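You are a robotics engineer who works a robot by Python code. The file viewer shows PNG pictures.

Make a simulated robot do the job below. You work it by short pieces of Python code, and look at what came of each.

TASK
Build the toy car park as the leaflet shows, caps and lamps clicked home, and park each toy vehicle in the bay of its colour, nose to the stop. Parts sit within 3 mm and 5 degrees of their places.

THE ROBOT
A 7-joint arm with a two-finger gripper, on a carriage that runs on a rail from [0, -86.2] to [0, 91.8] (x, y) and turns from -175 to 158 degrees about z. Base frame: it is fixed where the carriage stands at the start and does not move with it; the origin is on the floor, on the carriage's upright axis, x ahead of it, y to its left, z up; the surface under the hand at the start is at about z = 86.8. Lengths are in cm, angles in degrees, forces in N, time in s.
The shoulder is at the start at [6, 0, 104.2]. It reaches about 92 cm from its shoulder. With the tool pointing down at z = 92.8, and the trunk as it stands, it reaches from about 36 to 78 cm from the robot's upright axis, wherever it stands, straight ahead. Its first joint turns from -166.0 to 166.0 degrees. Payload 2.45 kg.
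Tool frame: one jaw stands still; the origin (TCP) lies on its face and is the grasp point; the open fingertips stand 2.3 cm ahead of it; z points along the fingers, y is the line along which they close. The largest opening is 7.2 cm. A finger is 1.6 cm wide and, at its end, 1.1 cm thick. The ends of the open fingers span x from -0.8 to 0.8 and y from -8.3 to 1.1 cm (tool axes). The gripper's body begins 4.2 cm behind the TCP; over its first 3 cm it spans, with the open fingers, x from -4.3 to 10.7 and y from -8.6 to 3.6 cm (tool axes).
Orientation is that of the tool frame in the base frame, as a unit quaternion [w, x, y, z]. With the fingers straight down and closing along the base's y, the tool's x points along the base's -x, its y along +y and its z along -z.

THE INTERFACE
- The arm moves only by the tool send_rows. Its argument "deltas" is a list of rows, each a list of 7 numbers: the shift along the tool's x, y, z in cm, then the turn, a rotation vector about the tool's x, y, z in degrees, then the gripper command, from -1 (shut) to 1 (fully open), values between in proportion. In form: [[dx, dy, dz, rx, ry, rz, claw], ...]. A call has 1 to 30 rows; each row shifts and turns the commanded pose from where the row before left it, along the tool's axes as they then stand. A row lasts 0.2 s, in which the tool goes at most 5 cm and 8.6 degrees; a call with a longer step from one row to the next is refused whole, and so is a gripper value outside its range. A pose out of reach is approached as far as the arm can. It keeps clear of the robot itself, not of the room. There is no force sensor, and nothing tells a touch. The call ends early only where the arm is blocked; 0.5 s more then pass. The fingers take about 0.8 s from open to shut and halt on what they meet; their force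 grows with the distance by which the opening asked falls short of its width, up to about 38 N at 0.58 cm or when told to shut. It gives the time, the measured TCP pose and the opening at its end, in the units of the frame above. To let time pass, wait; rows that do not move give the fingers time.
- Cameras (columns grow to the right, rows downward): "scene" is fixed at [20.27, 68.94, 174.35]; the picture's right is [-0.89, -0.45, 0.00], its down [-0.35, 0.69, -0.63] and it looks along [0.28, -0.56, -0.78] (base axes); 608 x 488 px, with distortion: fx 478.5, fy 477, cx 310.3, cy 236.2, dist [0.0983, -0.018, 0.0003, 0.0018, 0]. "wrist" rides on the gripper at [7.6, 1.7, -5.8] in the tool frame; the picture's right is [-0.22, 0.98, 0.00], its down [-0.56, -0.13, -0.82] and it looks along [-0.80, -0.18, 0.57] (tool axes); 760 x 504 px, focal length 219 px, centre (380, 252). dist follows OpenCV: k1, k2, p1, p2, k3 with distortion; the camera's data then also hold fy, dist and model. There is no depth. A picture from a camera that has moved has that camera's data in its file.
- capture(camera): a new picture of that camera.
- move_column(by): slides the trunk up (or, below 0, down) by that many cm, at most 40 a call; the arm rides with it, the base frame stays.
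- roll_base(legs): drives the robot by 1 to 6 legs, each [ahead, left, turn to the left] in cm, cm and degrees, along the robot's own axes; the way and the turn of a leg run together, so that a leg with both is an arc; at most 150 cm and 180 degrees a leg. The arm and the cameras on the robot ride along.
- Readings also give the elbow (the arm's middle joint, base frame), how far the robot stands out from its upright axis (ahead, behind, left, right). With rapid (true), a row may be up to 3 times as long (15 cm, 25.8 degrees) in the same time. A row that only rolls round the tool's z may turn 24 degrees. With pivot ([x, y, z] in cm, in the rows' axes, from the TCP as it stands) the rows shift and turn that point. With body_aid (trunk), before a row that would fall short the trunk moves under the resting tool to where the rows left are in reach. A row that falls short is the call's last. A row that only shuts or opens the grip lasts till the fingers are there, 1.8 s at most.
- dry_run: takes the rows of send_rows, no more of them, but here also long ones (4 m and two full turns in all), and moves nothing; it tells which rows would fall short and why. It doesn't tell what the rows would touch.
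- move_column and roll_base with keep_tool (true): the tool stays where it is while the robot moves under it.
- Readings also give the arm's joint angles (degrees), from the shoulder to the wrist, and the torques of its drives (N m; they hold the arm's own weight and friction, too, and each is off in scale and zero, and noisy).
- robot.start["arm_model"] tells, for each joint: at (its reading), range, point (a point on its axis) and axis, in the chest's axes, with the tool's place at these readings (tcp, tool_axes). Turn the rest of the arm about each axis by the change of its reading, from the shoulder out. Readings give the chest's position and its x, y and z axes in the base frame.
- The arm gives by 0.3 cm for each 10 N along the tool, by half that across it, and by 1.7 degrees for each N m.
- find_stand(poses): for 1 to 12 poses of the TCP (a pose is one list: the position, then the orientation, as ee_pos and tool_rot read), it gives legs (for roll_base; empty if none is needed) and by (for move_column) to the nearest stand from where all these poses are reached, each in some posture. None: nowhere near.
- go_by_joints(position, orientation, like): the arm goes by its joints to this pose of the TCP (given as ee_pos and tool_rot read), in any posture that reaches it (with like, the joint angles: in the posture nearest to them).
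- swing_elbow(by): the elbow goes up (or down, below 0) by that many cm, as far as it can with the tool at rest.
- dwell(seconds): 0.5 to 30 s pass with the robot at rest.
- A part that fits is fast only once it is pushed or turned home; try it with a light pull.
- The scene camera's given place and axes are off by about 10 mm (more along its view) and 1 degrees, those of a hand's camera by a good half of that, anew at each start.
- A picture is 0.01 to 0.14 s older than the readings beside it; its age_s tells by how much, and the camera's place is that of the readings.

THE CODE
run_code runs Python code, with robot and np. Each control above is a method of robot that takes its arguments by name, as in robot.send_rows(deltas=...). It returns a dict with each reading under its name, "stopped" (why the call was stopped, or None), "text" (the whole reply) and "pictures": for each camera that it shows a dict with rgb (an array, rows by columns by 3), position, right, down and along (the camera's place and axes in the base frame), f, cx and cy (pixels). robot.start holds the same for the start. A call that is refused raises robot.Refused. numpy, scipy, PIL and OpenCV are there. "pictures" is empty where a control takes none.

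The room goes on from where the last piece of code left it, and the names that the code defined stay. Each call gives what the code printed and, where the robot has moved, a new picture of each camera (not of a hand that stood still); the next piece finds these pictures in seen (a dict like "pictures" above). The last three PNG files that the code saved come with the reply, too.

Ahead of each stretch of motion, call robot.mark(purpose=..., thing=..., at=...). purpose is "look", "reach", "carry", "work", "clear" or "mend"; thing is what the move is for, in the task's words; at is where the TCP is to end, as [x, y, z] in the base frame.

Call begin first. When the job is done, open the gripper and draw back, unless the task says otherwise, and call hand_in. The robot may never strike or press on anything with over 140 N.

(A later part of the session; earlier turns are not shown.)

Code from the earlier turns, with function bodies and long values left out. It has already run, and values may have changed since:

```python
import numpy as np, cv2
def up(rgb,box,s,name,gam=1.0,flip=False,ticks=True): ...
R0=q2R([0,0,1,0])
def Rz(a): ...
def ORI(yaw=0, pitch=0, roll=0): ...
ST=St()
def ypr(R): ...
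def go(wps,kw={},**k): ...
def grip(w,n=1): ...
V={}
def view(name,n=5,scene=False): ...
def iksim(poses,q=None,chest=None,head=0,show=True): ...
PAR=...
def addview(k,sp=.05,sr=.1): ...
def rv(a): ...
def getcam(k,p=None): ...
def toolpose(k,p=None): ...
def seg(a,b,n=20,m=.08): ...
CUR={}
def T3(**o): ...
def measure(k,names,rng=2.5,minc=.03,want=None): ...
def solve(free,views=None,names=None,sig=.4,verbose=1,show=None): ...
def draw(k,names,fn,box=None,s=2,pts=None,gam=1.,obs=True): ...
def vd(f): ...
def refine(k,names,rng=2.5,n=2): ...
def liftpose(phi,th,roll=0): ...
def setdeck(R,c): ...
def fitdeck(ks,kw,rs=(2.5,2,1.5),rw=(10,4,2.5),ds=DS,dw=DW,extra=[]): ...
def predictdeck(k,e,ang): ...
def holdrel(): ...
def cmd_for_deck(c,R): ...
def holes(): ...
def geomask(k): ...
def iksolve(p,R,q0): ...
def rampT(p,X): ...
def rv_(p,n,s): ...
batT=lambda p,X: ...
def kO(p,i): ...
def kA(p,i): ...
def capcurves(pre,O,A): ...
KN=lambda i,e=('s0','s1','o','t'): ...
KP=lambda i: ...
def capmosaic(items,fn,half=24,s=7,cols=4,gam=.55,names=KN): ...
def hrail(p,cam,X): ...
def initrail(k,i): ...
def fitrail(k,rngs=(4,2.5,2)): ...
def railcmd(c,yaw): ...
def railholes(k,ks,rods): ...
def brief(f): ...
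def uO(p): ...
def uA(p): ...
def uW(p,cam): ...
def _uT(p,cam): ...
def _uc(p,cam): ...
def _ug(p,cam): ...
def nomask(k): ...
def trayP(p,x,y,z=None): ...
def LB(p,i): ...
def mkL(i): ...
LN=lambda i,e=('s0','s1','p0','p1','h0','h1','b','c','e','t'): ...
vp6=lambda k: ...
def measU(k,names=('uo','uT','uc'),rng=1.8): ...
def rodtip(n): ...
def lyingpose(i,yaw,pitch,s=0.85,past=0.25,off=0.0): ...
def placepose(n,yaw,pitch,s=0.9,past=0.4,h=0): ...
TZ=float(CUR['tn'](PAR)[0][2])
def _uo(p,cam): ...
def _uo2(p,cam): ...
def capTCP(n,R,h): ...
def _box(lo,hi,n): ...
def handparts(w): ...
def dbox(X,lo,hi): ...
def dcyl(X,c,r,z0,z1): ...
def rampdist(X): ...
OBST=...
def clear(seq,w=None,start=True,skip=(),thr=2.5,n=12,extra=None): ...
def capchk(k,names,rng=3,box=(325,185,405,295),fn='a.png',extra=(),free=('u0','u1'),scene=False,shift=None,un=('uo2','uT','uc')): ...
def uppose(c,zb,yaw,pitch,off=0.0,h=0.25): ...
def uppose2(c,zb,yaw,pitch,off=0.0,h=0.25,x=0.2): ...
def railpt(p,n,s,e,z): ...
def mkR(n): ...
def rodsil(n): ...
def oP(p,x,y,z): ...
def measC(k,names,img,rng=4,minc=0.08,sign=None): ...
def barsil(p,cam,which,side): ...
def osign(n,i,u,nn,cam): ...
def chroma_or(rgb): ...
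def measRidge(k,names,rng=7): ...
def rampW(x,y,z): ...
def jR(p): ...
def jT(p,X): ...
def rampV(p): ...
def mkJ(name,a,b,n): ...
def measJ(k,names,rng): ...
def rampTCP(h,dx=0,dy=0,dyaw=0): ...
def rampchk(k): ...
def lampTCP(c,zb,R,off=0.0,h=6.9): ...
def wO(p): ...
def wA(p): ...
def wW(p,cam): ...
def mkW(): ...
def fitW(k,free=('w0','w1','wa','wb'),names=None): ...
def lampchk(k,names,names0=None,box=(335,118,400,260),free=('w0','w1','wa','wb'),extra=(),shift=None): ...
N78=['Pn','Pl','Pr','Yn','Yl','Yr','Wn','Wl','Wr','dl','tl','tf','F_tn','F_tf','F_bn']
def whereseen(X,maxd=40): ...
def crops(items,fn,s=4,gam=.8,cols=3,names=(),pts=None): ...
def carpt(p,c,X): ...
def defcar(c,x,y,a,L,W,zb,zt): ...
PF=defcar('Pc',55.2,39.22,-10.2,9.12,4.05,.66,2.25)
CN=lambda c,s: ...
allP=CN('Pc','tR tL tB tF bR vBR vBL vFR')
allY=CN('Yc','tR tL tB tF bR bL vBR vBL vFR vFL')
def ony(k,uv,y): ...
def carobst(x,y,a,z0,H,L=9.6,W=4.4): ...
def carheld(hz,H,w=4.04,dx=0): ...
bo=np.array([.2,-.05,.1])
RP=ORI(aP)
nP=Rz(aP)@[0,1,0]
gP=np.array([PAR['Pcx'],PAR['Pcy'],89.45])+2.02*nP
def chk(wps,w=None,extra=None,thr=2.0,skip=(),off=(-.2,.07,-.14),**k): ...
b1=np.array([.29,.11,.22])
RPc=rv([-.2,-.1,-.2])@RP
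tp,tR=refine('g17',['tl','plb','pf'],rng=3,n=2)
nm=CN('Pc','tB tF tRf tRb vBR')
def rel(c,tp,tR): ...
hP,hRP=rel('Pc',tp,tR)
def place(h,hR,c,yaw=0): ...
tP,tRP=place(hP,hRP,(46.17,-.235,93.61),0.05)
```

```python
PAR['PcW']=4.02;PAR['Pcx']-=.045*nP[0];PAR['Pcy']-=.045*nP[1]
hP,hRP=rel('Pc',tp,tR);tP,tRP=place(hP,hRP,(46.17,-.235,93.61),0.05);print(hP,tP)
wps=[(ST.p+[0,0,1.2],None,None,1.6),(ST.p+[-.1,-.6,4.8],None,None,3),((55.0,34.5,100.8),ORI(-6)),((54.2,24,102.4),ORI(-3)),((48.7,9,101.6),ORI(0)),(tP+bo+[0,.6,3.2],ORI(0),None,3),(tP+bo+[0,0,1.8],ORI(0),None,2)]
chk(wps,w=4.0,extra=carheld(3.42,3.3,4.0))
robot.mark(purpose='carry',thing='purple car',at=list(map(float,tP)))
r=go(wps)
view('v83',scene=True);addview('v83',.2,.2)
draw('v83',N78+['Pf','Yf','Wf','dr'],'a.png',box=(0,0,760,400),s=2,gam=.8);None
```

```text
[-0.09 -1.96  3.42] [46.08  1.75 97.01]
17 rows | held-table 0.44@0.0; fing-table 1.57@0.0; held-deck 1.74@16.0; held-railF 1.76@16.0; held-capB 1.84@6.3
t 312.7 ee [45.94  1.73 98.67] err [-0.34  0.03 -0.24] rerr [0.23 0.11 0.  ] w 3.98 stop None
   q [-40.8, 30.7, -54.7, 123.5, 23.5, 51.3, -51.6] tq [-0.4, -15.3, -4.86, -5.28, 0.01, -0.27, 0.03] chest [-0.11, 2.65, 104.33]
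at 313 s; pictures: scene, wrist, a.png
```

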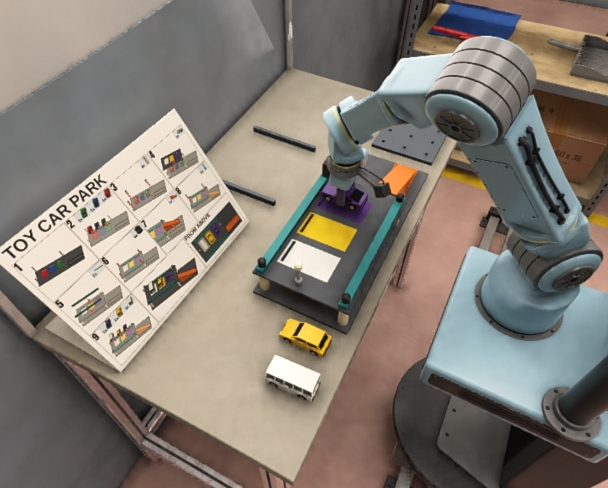

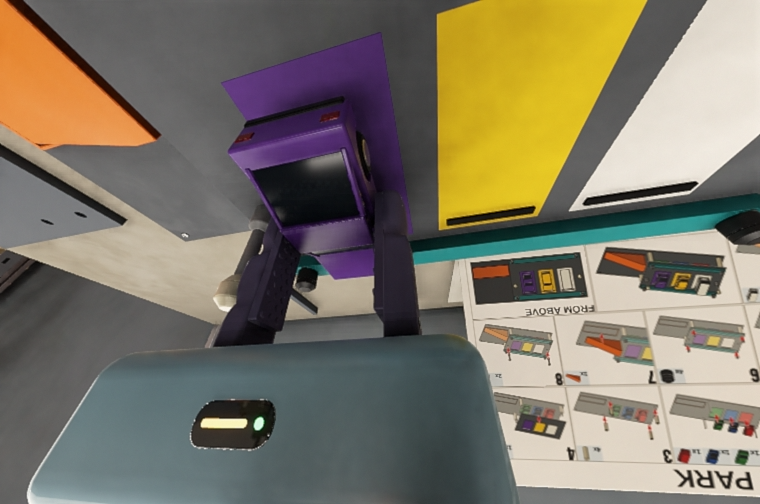

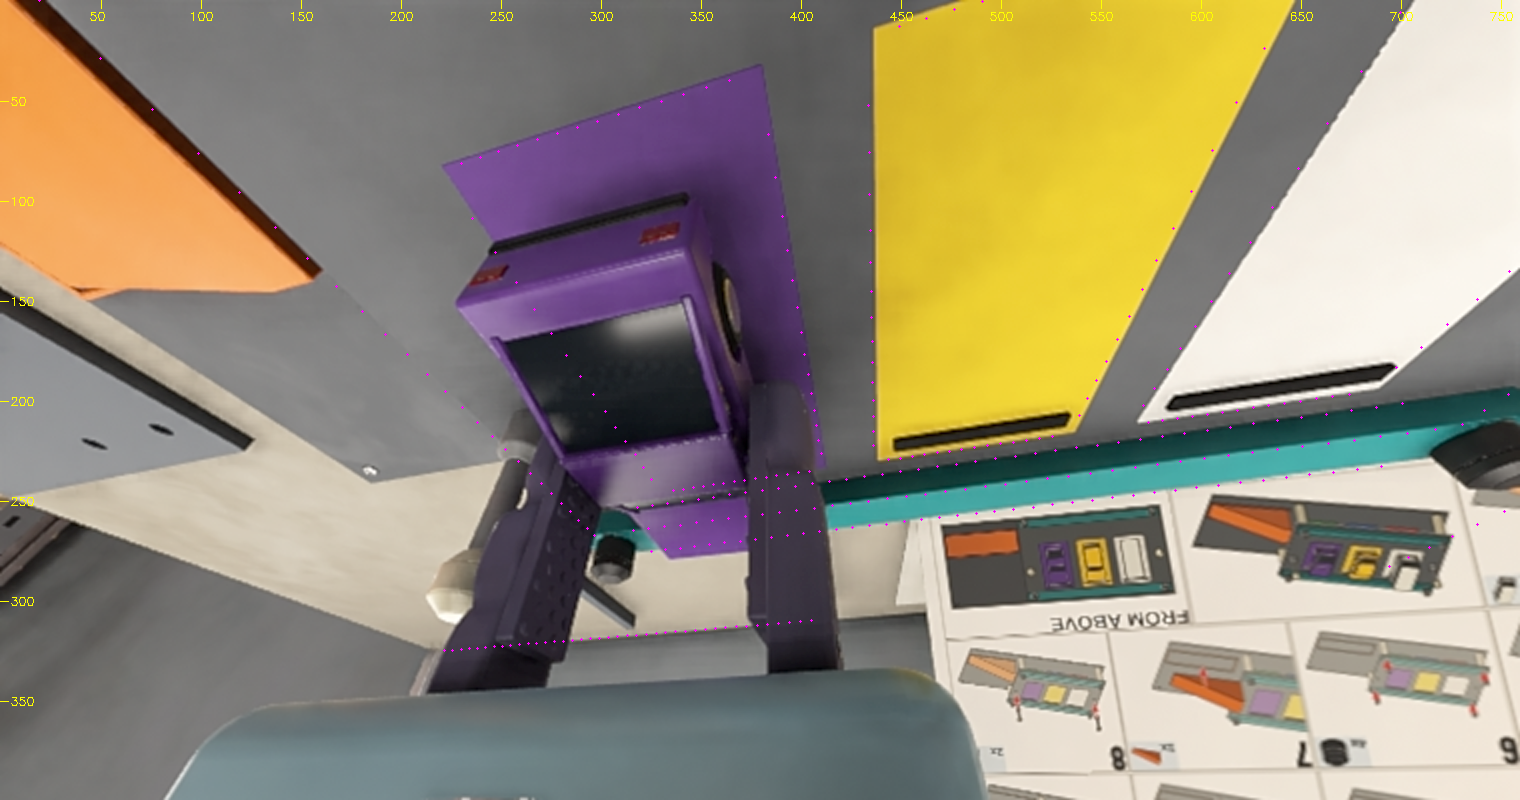

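```python
geomask('v83')
m=V['v83']['mask'];print(m.dtype,m.shape)
carpoly=np.array([[240,115],[348,90],[378,140],[380,282],[328,284],[222,152]])
mm=m.astype(np.uint8);cv2.fillPoly(mm,[carpoly],1);V['v83']['mask']=mm.astype(m.dtype)
nm=['Pn','Pl','Yn','Yl','Yr','Wl','Wr','Yf','Wf']
refine('v83',['Pn','Pl','Yn','Yl','Yr','Wl','Wr'],rng=4,n=2)
tp,tR=refine('v83',nm,rng=2,n=2)
c=getcam('v83')
stop=np.array([[50.85,8.27-2.4,93.61],[50.85,8.27+2.4,93.61],[50.85,16.77-2.4,93.61],[50.85,16.77+2.4,93.61]])
draw('v83',nm,'a.png',box=(420,160,720,250),s=5,gam=.8,pts=stop)
print('car centre now',tp+tR@hP, ypr((tR@hRP)@R0))
print(c.onz(np.array([[446,219.5],[534,206],[584,199.5],[696,181]]),93.61))
d=np.abs(V['v83']['rgb'].astype(int)-V['g17']['rgb'].astype(int))
crops([('g17',(215,85,395,290)),('v83',(215,85,395,290))],'b.png',s=4,cols=2)
up(V['v83']['rgb'],(465,248,600,310),10,'c.png');None
```

```text
uint8 (504, 760)
v83_0=0.11(0.02) v83_1=-0.08(0.02) v83_2=0.01(0.02) v83_3=-0.05(0.09) v83_4=0.13(0.12) v83_5=-0.10(0.07)
v83 TCP [46.05  1.68 98.62] -cmd [-0.23 -0.02 -0.29] rot [0.05 0.21 0.04]
v83_0=0.11(0.02) v83_1=-0.09(0.01) v83_2=0.01(0.02) v83_3=-0.02(0.06) v83_4=0.15(0.07) v83_5=-0.10(0.04)
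v83 TCP [46.05  1.67 98.61] -cmd [-0.23 -0.02 -0.3 ] rot [0.08 0.23 0.04]
car centre now [46.12 -0.28 95.2 ] [ 0.11 -0.37  0.42]
[[50.82  5.5  93.61]
 [50.8  11.09 93.61]
 [50.89 14.   93.61]
 [50.74 19.64 93.61]]
at 313 s; pictures: a.png, b.png, c.png
```

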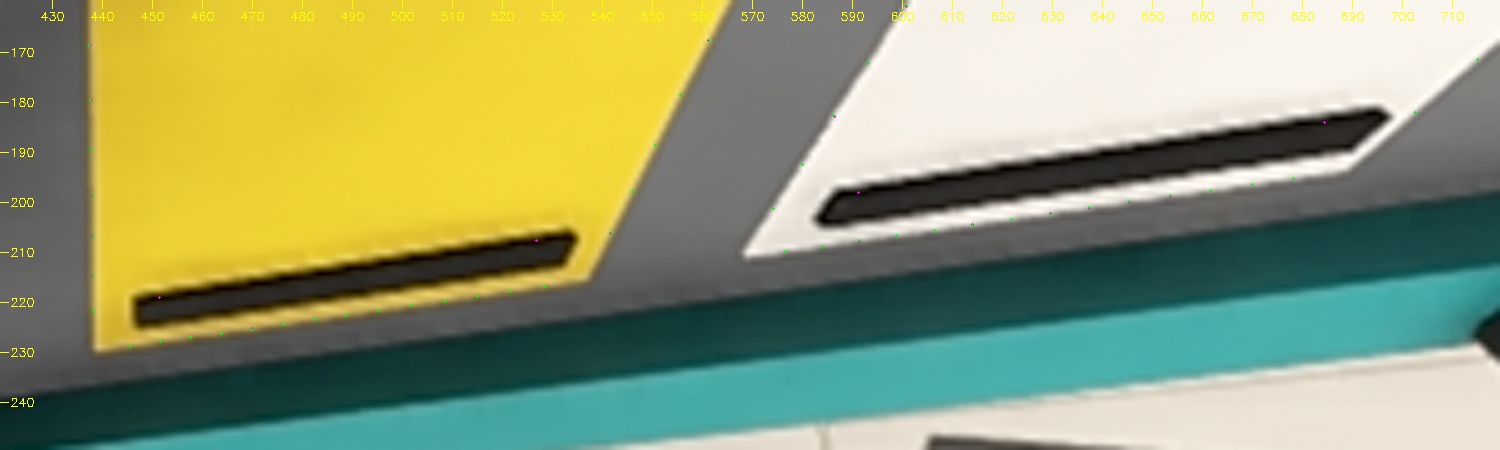

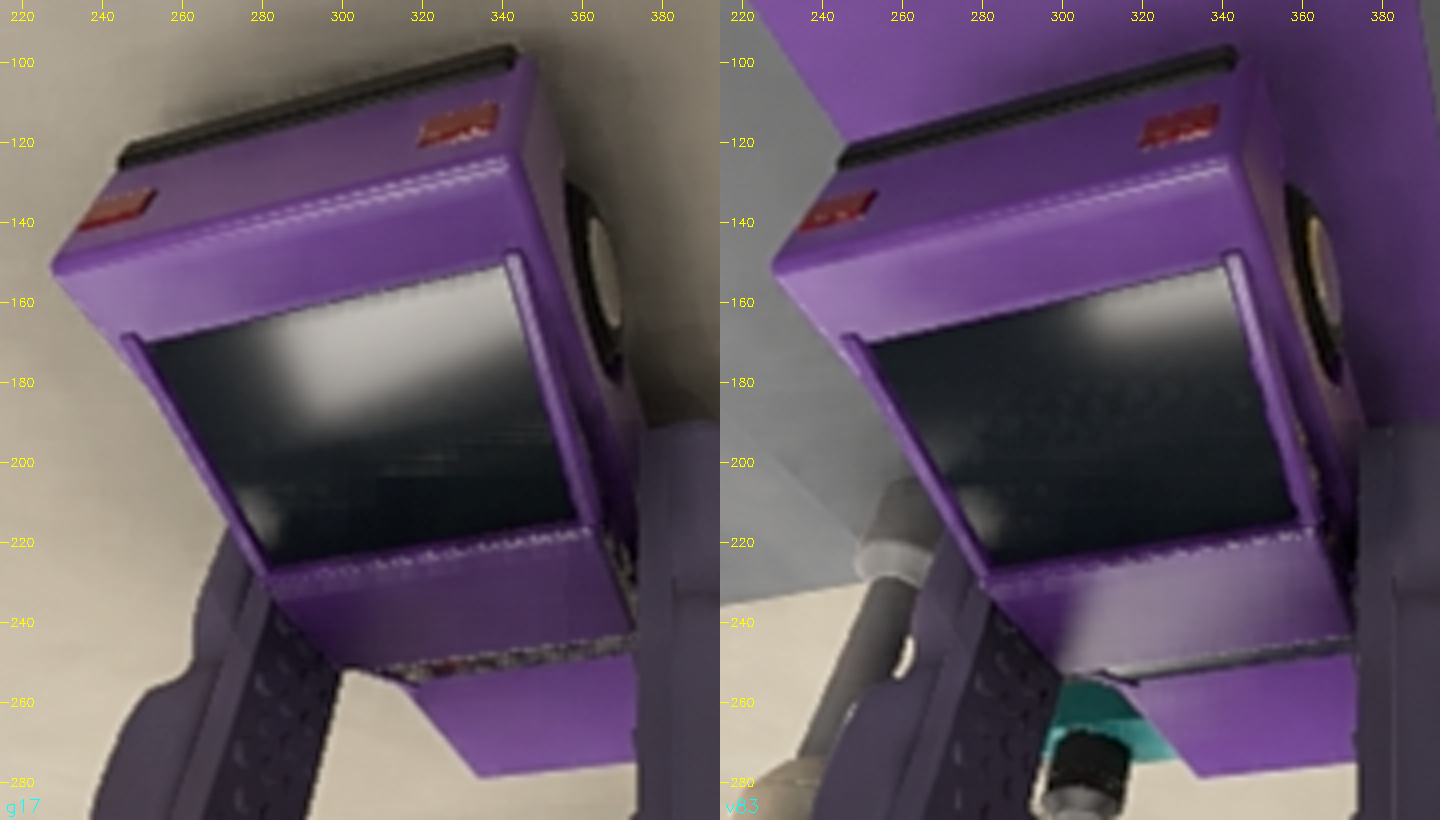

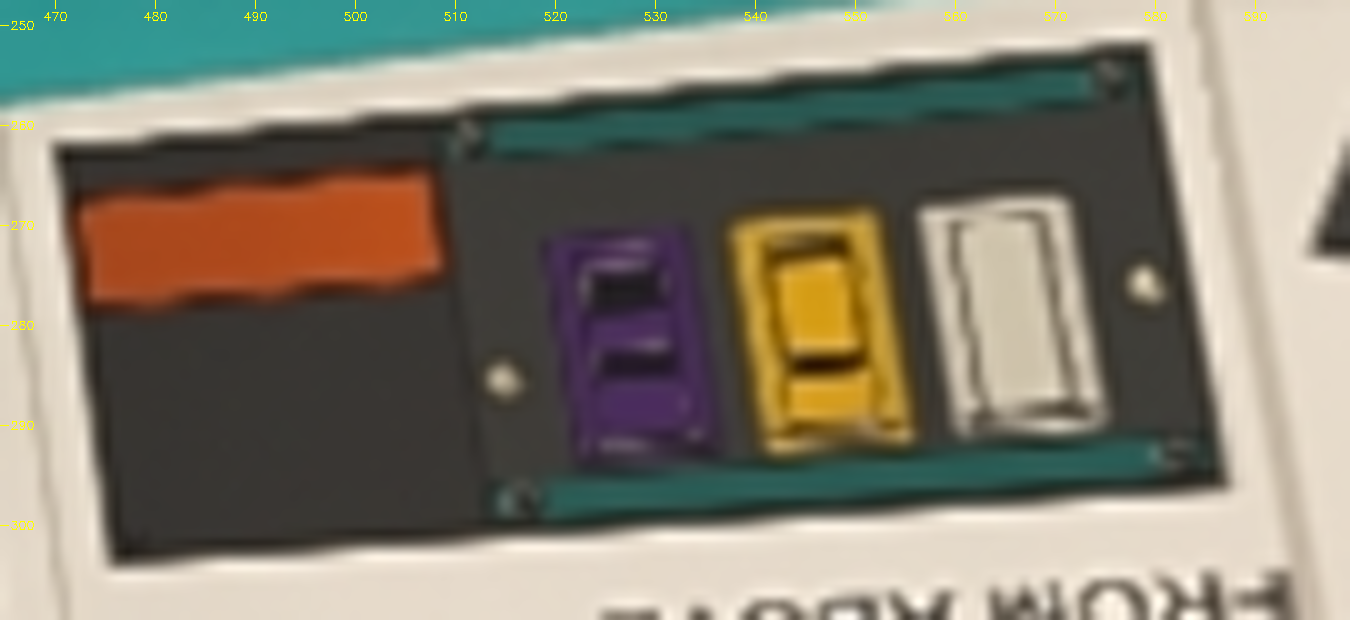

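```python
e0=np.array(ST.last['ee_pos'])
t=ST.p+[.06,.04,-1.62]
r=go([(t+[0,0,.35],rv([-.2,-.1,0])@ST.R,None,1.3),(t,None,None,.4)],blend=1)
print(np.array(r['ee_pos'])-e0)
view('v84');addview('v84',.2,.2);V['v84']['mask']=V['v83']['mask'].copy()
nm=['Pn','Pl','Yn','Yl','Yr','Wl','Wr','Yf','Wf']
for i in range(6): PAR['v84_%d'%i]=PAR['v83_%d'%i]
refine('v84',['Pn','Pl','Yn','Yl','Yr','Wl','Wr'],rng=4,n=2)
tp,tR=refine('v84',nm,rng=2,n=2)
print('car centre now',tp+tR@hP, ypr((tR@hRP)@R0))
draw('v84',nm,'a.png',box=(150,0,760,320),s=2.4,gam=.8);None
```

```text
t 313.6 ee [46.13  1.73 97.18] err [-0.21 -0.01 -0.11] rerr [0.43 0.1  0.  ] w 3.98 stop None
   q [-39.0, 32.3, -52.5, 124.1, 26.5, 48.9, -52.8] tq [0.1, -15.42, -5.11, -5.24, -0.12, -0.23, -0.02] chest [-0.11, 2.67, 104.33]
[ 0.19  0.   -1.49]
v84_0=0.11(0.02) v84_1=-0.04(0.02) v84_2=0.11(0.02) v84_3=0.11(0.14) v84_4=0.04(0.11) v84_5=-0.00(0.07)
v84 TCP [46.17  1.71 97.02] -cmd [-0.17 -0.03 -0.27] rot [0.4  0.17 0.04]
v84_0=0.11(0.02) v84_1=-0.04(0.02) v84_2=0.11(0.02) v84_3=0.11(0.14) v84_4=0.04(0.11) v84_5=-0.00(0.07)
v84 TCP [46.17  1.71 97.02] -cmd [-0.17 -0.03 -0.27] rot [0.4  0.17 0.04]
car centre now [46.25 -0.24 93.6 ] [ 0.11 -0.21  0.54]
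at 314 s; pictures: scene, wrist, a.png
```

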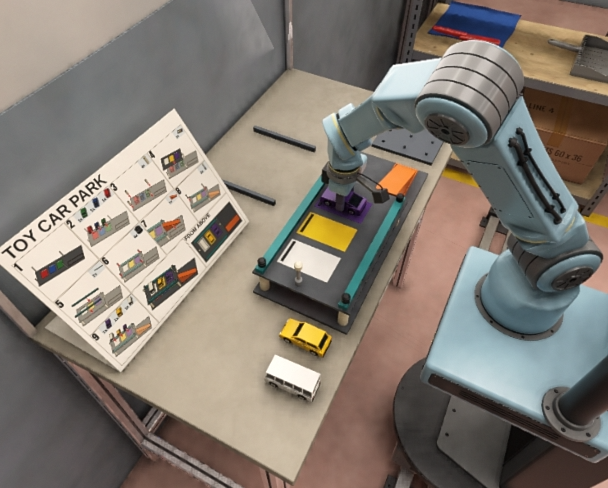

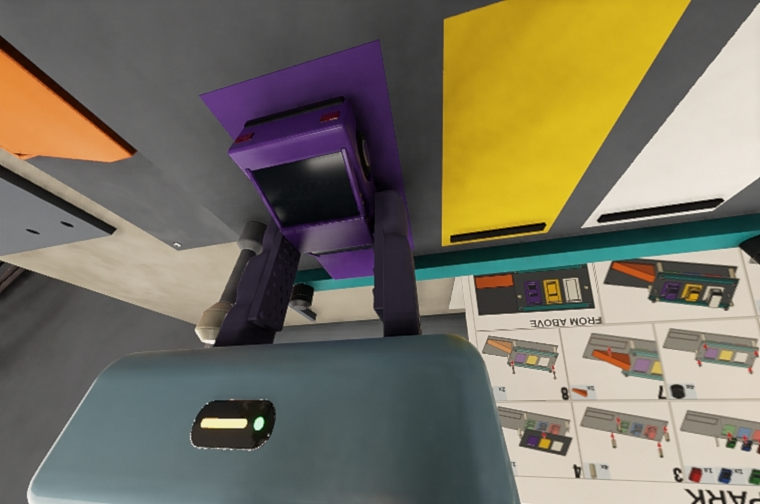

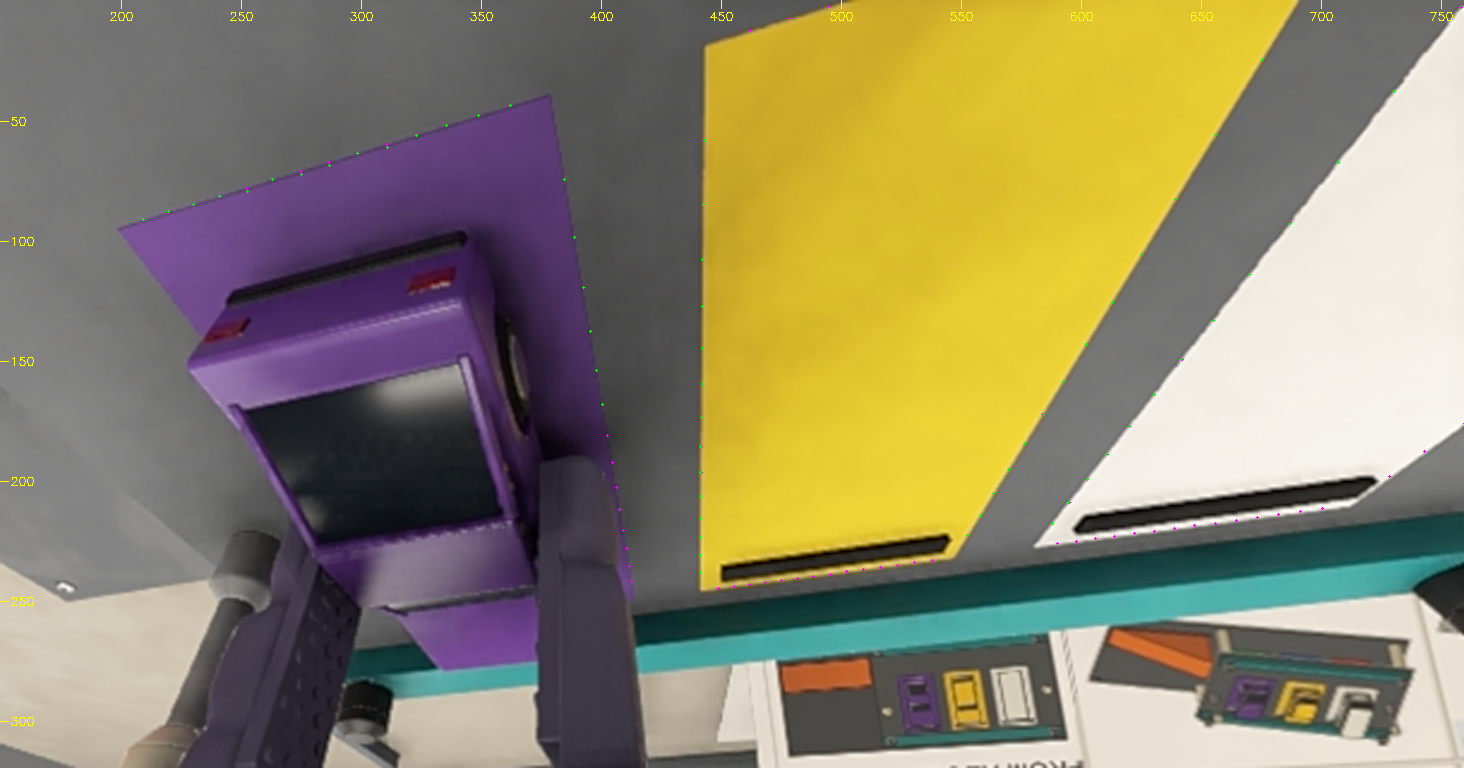

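```python
for k,X in handparts(5.0).items(): print(k,X.min(0),X.max(0))
OBST['pur']=carobst(46.25,-.24,0,93.61,3.3)
gY=np.array([40.48,31.42,89.8])
for dx in (0,-.5):
    clear([(gY+[dx,.42,12],ORI(0)),(gY+[dx,.42,0],ORI(0)),(gY+[dx,0,0],ORI(0))],w=5.2,start=False,skip=('yel',))
iksim([((46.2,2,102),ORI(0)),((42,16,104),ORI(0)),((40.5,31,103),ORI(0)),(gY,ORI(0))]);None
```

```text
fing [-0.8 -6.2 -4.2] [0.8 1.2 2.3]
body [-2.  -8.6 -7.5] [ 2.   2.8 -4.2]
motor [-4.3 -1.6 -7.5] [-2.   1.6 -4.2]
cam [ 7.  0. -8.] [10.7  3.8 -4.2]
flange [ -3.6  -3.6 -12. ] [ 3.6  3.6 -7.5]
ball [ -5.7   -5.45 -23.8 ] [  5.7    5.79 -12.48]
body-deck 0.39@1.0; fing-deck 0.55@2.0; fing-plate 0.76@2.0; fing-table 1.45@1.0; body-railN 2.13@1.0; body-L2 2.13@2.0; body-capD 2.25@2.0
body-deck 0.39@1.0; fing-deck 0.55@2.0; fing-plate 0.76@2.0; fing-table 1.45@1.0; body-railN 1.63@1.0; body-capD 1.75@2.0
[ 46.2   2.  102. ] [ 0. -0.  0.] q [-44.  28. -58. 121.  17.  56. -48.] elb [ 23.  15. 139.] err 0.0 
[ 42.  16. 104.] [ 0. -0.  0.] q [-71.  25. -64. 123.  14.  58. -26.] elb [ 15.  19. 140.] err 0.0 
[ 40.5  31.  103. ] [ 0. -0.  0.] q [-82.  34. -60. 112.  18.  65. -12.] elb [ 12.  26. 137.] err 0.0 
[40.48 31.42 89.8 ] [ 0. -0.  0.] q [-74.  46. -47. 117.  40.  48. -20.] elb [ 17.  32. 131.] err 0.0
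at 314 s; pictures: none, as the robot has not moved
```

```python
k='v82';c=getcam(k);tp_,tR_=toolpose(k)
def ontoolx(uv,x):
    P=c.onz(np.array([uv],float),60.)[0] if uv[1]<330 else None
    d=c.R@np.array([(uv[0]-c.cx)/c.f,(uv[1]-c.cy)/c.f,1.]);o=tR_.T@(c.pos-tp_);d=tR_.T@d
    return o+d*(x-o[0])/d[0]
for uv in [(253,216),(243,240),(239,255),(224,263),(215,290),(207,315),(196,328),(184,347)]:
    print(uv,ontoolx(uv,.8),ontoolx(uv,1.2))
up(V[k]['rgb'],(20,190,320,504),3.5,'a.png',gam=.7);None
```

```text
(253, 216) [ 0.8  -6.25  2.2 ] [ 1.2  -5.75  1.72]
(243, 240) [ 0.8  -6.2   0.66] [ 1.2  -5.71  0.27]
(239, 255) [ 0.8  -6.05 -0.2 ] [ 1.2  -5.57 -0.54]
(224, 263) [ 0.8  -6.67 -0.53] [ 1.2  -6.15 -0.84]
(215, 290) [ 0.8  -6.48 -1.83] [ 1.2  -5.97 -2.06]
(207, 315) [ 0.8  -6.31 -2.86] [ 1.2  -5.81 -3.03]
(196, 328) [ 0.8  -6.54 -3.32] [ 1.2  -6.03 -3.46]
(184, 347) [ 0.8  -6.68 -3.96] [ 1.2  -6.16 -4.06]
at 314 s; pictures: a.png
```

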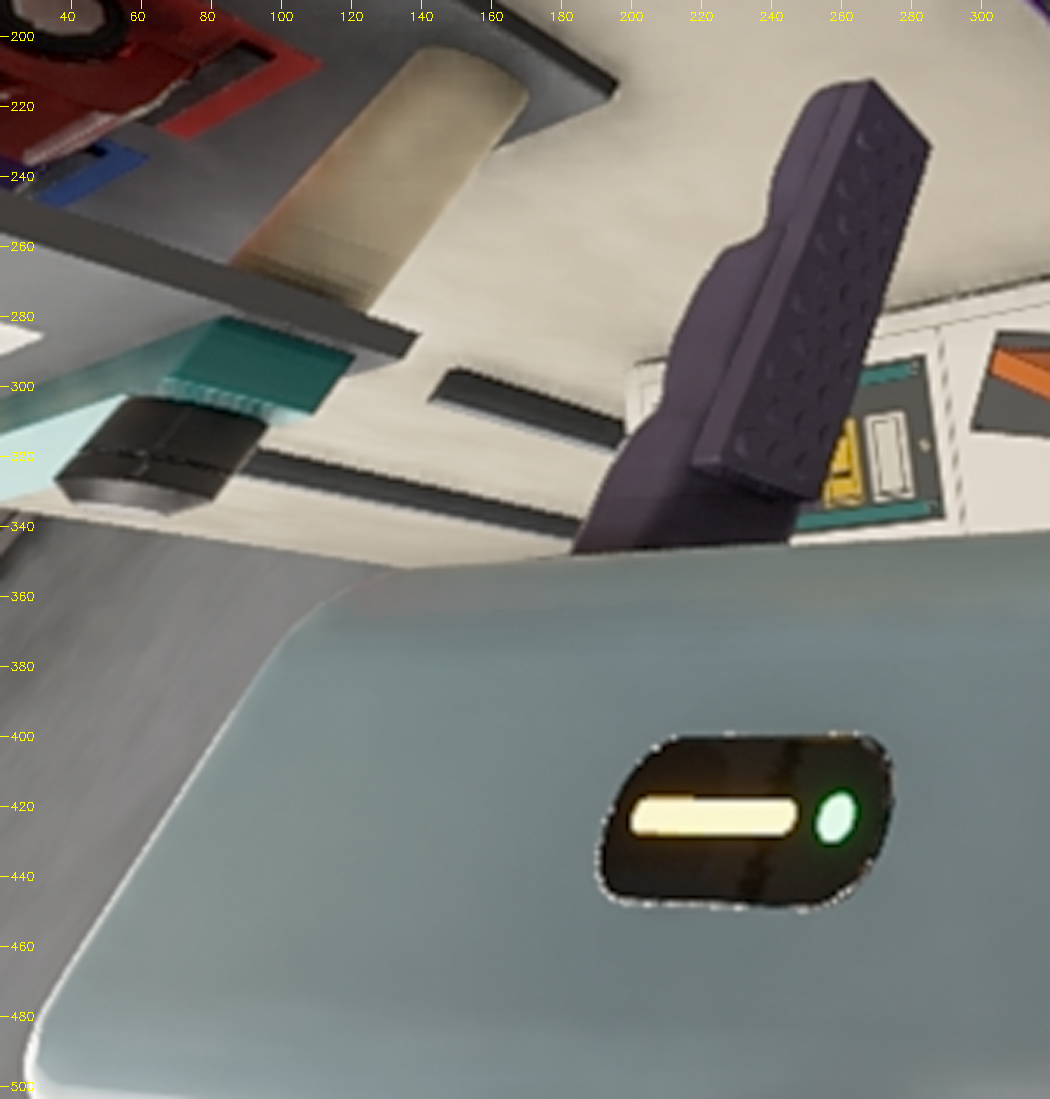

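```python
robot.mark(purpose='clear',thing='purple car',at=[46.2,2.0,100.3])
r=grip(4.85)
p=ST.p.copy()
go([(p+[0,.28,.25],None,None,.7),(p+[0,.3,2.6],None,None,2.)],blend=1)
view('v85');addview('v85',.2,.2)
hovY=gY+[0,.38,3.6]+np.array([.22,.0,.2])
wps=[((46.2,2.6,101.2),ORI(0),None,2.5),((41.2,15,101.4),ORI(0)),((40.7,29.5,100.2),ORI(0)),(hovY+[0,0,3.2],ORI(0),None,3),(hovY,ORI(0),None,2.2)]
chk(wps,w=4.85)
robot.mark(purpose='reach',thing='yellow car',at=list(map(float,gY)))
r=go(wps)
view('v86',scene=True);addview('v86',.2,.2)
PAR.update(Ycx=40.48,Ycy=29.42,Yca=0.,YcW=4.0,YcL=9.2,Yczt=2.25)
draw('v86',allY+['dl','plb','pl','tl'],'a.png',box=(0,0,760,400),s=2,gam=.8);None
```

```text
t 314.1 ee [46.13  1.72 97.18] err [-0.21 -0.02 -0.11] rerr [0.43 0.1  0.  ] w 4.87 stop None
   q [-39.0, 32.3, -52.4, 124.1, 26.5, 48.9, -52.8] tq [0.09, -15.4, -4.51, -5.28, -0.08, -0.11, -0.03] chest [-0.12, 2.66, 104.33]
t 315.3 ee [45.95  2.08 99.78] err [-0.39  0.04 -0.11] rerr [0.43 0.1  0.  ] w 4.87 stop None
   q [-42.7, 30.1, -56.6, 122.6, 21.9, 53.3, -50.9] tq [-0.3, -14.65, -4.6, -5.63, -0.14, -0.06, -0.03] chest [-0.08, 2.52, 104.32]
13 rows | fing-pur 1.00@0.0; fing-deck 1.05@9.7; fing-yel 1.48@12.0; fing-L1 1.93@0.0
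t 318.4 ee [40.4  31.77 93.26] err [-0.3  -0.03 -0.34] rerr [0.23 0.11 0.  ] w 4.87 stop None
   q [-76.9, 42.6, -51.0, 116.0, 34.2, 52.7, -17.3] tq [0.11, -18.55, -5.52, -4.66, 0.02, -0.09, -0.09] chest [-0.07, 2.51, 104.35]
at 318 s; pictures: scene, wrist, a.png
```

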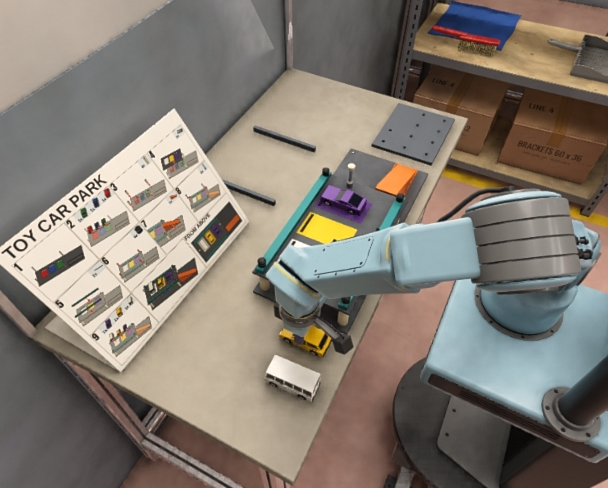

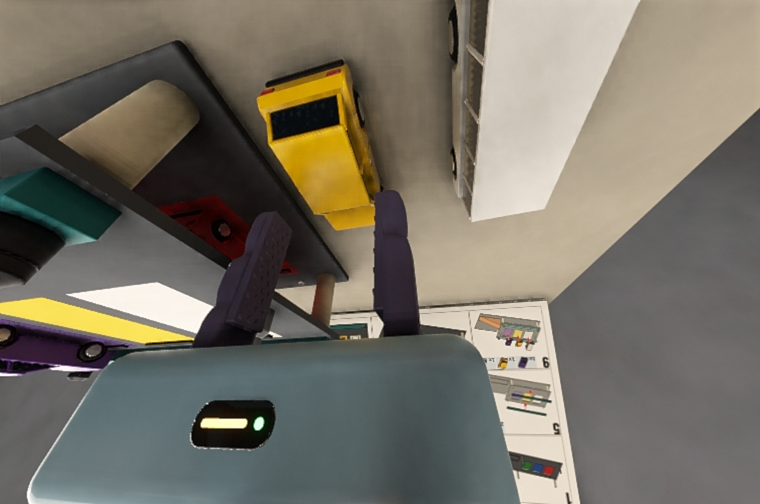

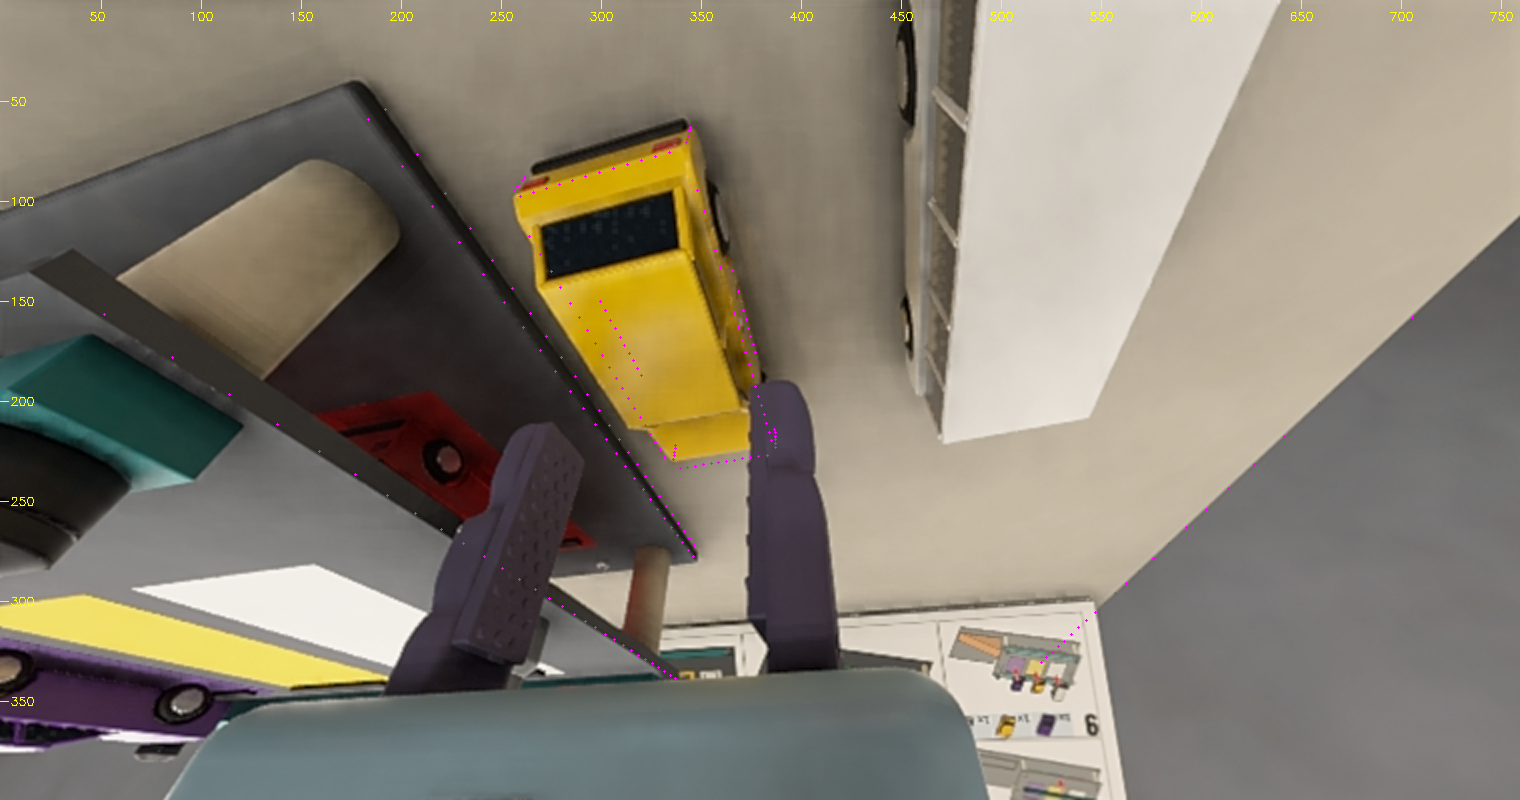

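```python
geomask('v86')
nm=['dl','plb','tl','pn','Wn','Wl','Yn','Yl','pf']
refine('v86',['dl','plb','tl','pn','Wn','Yn'],rng=4,n=2)
tp,tR=refine('v86',nm,rng=2,n=2)
def defroof(c,x0,x1,W,z):
    PAR.update({c+'r0':x0,c+'r1':x1,c+'rW':W,c+'rz':z})
    def E(a_,b_,n=12): return lambda p:carpt(p,c,seg([p[c+a_[0]],a_[1]*p[c+'rW']/2,p[c+'rz']],[p[c+b_[0]],b_[1]*p[c+'rW']/2,p[c+'rz']],n))
    CUR[c+'rR']=E(('r0',-1),('r1',-1));CUR[c+'rL']=E(('r0',1),('r1',1));CUR[c+'rB']=E(('r0',-1),('r0',1),10);CUR[c+'rF']=E(('r1',-1),('r1',1),10)
    return [c+s for s in ('r0','r1','rW','rz')]
YR=defroof('Yc',-3.45,.98,3.4,3.58)
draw('v86',nm+CN('Yc','rR rL rB rF'),'a.png',box=(0,0,760,400),s=2,gam=.8)
crops([('v86',(240,45,400,245)),('v14',(400,60,560,200))],'b.png',s=5,cols=2,gam=1.3,names=CN('Yc','rR rL rB rF tB tF tRb tLb vBR vBL'))
```

```text
v86_0=-0.09(0.02) v86_1=0.00(0.02) v86_2=-0.03(0.01) v86_3=0.09(0.03) v86_4=0.00(0.05) v86_5=0.16(0.05)
v86 TCP [40.4  31.78 93.28] -cmd [-0.3  -0.02 -0.32] rot [0.14 0.08 0.07]
v86_0=-0.09(0.01) v86_1=0.00(0.02) v86_2=-0.03(0.01) v86_3=0.09(0.02) v86_4=-0.01(0.04) v86_5=0.16(0.04)
v86 TCP [40.4  31.79 93.28] -cmd [-0.3  -0.01 -0.32] rot [0.14 0.07 0.07]
at 318 s; pictures: a.png, b.png
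```

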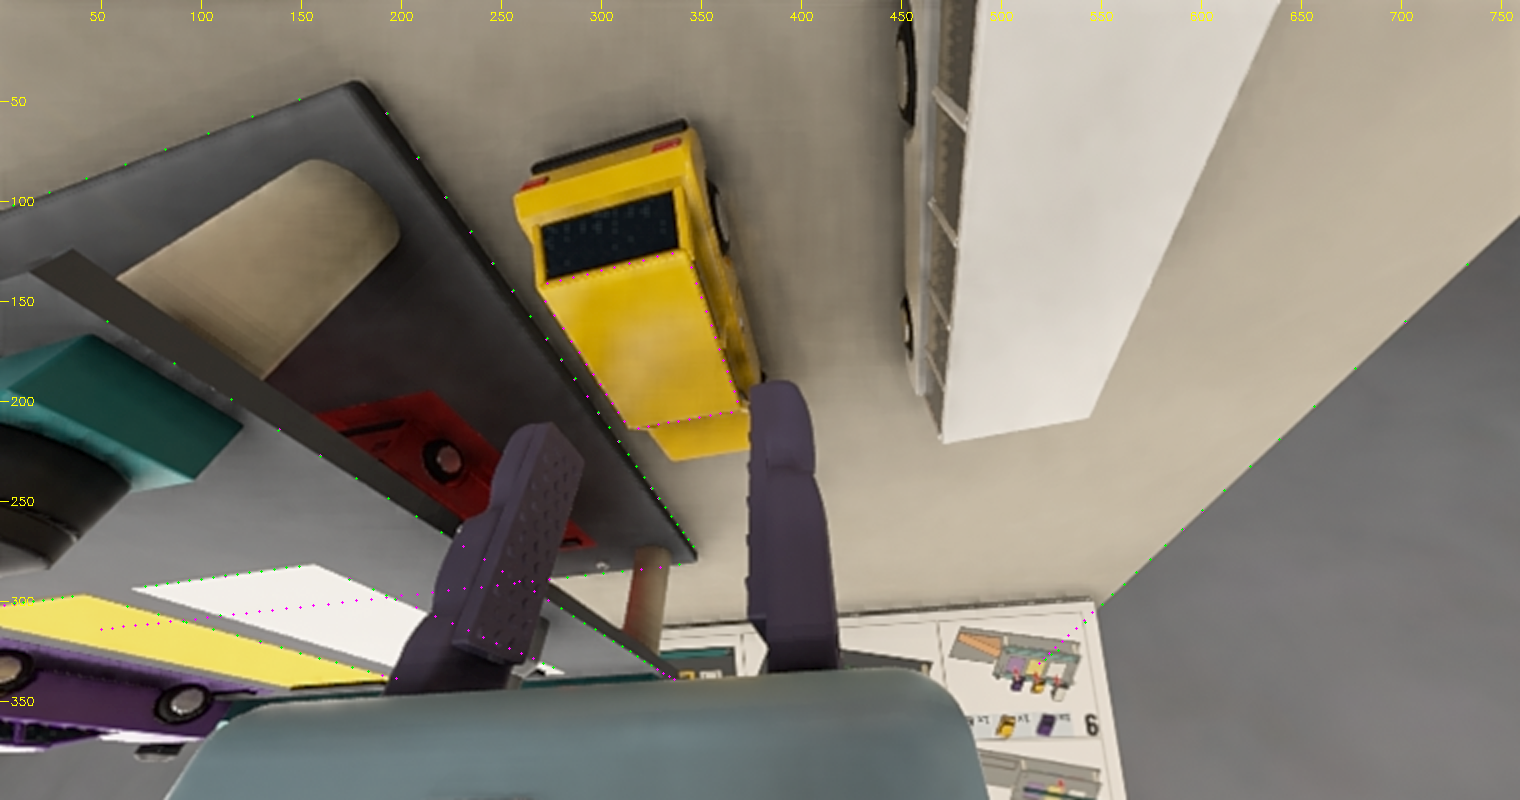

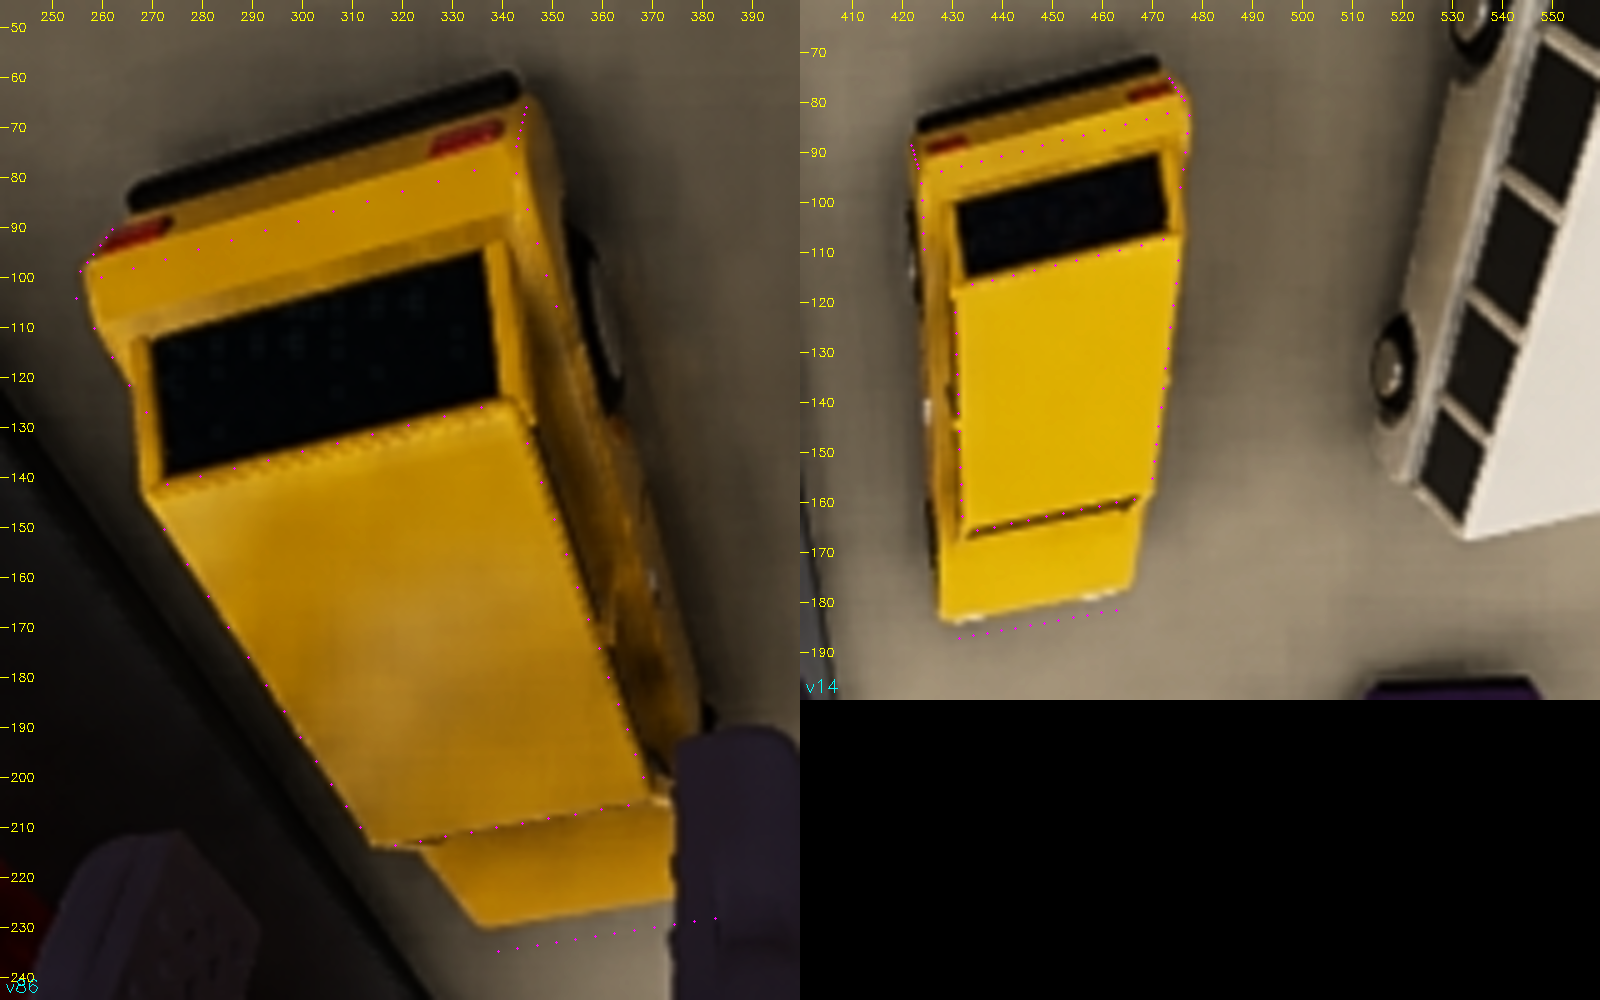

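```python
use={k:CN('Yc','rR rL rB rF') for k in ['v86','v14','v15','v9','g3']}
for it in range(2):
    for k,n in use.items(): measure(k,n,2)
    solve(['Ycy','Yca']+YR,views=list(use),names=CN('Yc','rR rL rB rF'),verbose=2*it)
print('tail L');tl_=T3(v86=(332.5,72.3),v14=(469.3,78),v15=(479,87.5))
print('tail R');tr_=T3(v86=(266.5,91.5),v14=(429,88.5),v15=(434.5,98.3))
print('head R');hr_=T3(v81=(439,86.8),g3=(443,262.3),v9=(430,218.8),v14=(434,183.5))
print('head L');print(getcam('v81').onz(np.array([[481.5,75.5]]),hr_[2]))
print('bumper rear L',getcam('v86').onz(np.array([[342,58.5],[265,82.5]]),86.05+.75))
print('bumper rear',getcam('v14').onz(np.array([[471,71],[423,83]]),86.05+.75))
print('bumper front R');T3(g3=(446,247),v9=(432.5,206))
```

```text
Ycy=29.44(0.00) Yca=-0.03(0.15) Ycr0=-3.51(0.01) Ycr1=0.94(0.01) YcrW=3.44(0.01) Ycrz=3.58(0.00)
  v86 YcrR:-0.0/12 YcrL:0.0/10 YcrB:-0.5/10 YcrF:-0.2/10
  v14 YcrR:0.1/12 YcrL:-0.0/12 YcrB:0.4/10 YcrF:0.2/10
  v15 YcrR:-0.1/12 YcrL:-0.0/12 YcrB:0.2/10 YcrF:0.2/10
  v9 YcrR:0.1/12 YcrL:-0.5/5 YcrB:0.2/10 YcrF:-0.2/8
  g3 YcrR:0.0/12 YcrL:0.3/5 YcrB:0.4/5 YcrF:-0.2/9
tail L
[35.8  30.97 87.68] [array([-0.1, -0.6]), array([0.1, 0.5]), array([-0.2, -0.2])]
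tail R
[35.79 27.91 87.68] [array([-0.2, -0.7]), array([-0.1,  0.4]), array([0.1, 0. ])]
head R
[45.15 28.03 87.64] [array([-0.2,  0.2]), array([-0.4,  0.4]), array([-0.9,  0.2]), array([-0.7, -0.1])]
head L
[[45.11 30.89 87.64]]
bumper rear L [[35.67 31.35 86.8 ]
 [35.7  27.61 86.8 ]]
bumper rear [[35.65 31.28 86.8 ]
 [35.6  27.56 86.8 ]]
bumper front R
[45.34 27.57 86.66] [array([ 0.2, -0.1]), array([-0.2,  0.1])]
at 318 s; pictures: none, as the robot has not moved
```

```python
PAR['Ycr0']+=PAR['Ycx']-40.47;PAR['Ycr1']+=PAR['Ycx']-40.47;PAR['Ycx']=40.47
gY=np.array([40.47,31.46,89.78]);b1=np.array([.3,-.04,.26]);RY=rv([-.14,-.07,0])@ORI(0)
r=go([(gY+b1+[0,.34,1.6],RY,None,1.8),(gY+b1+[0,.3,.15],RY,None,1.2),(gY+b1+[0,.02,0],RY,None,.5)],blend=1)
r=grip(3.5)
view('g18',scene=True);addview('g18',.2,.2)
geomask('g18')
nm=['dl','plb','tl','pn','pf']
refine('g18',nm,rng=4,n=2)
tp,tR=refine('g18',nm,rng=2,n=2)
draw('g18',nm+CN('Yc','rR rL rB rF'),'a.png',box=(0,0,760,400),s=2,gam=.8);None
```

```text
t 319.5 ee [40.47 31.53 89.87] err [-0.3   0.09 -0.17] rerr [0.37 0.07 0.  ] w 4.87 stop None
   q [-74.4, 46.1, -47.9, 117.1, 40.8, 48.6, -21.0] tq [0.19, -19.06, -5.47, -3.74, -0.07, -0.15, -0.07] chest [-0.04, 2.52, 104.37]
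t 320.6 ee [40.48 31.52 89.85] err [-0.29  0.08 -0.19] rerr [0.37 0.07 0.  ] w 4.0 stop None
   q [-74.4, 46.1, -47.9, 117.2, 40.8, 48.6, -21.0] tq [-0.15, -19.59, -5.41, -4.03, 0.01, -0.08, -0.02] chest [-0.04, 2.53, 104.37]
g18_0=0.15(0.01) g18_1=-0.09(0.02) g18_2=-0.00(0.01) g18_3=0.16(0.04) g18_4=0.03(0.04) g18_5=0.02(0.06)
g18 TCP [40.51 31.43 89.8 ] -cmd [-0.26 -0.01 -0.24] rot [0.31 0.08 0.14]
g18_0=0.15(0.01) g18_1=-0.09(0.02) g18_2=-0.00(0.01) g18_3=0.16(0.04) g18_4=0.03(0.04) g18_5=0.02(0.06)
g18 TCP [40.51 31.43 89.8 ] -cmd [-0.26 -0.01 -0.24] rot [0.3  0.08 0.14]
at 321 s; pictures: scene, wrist, a.png
```

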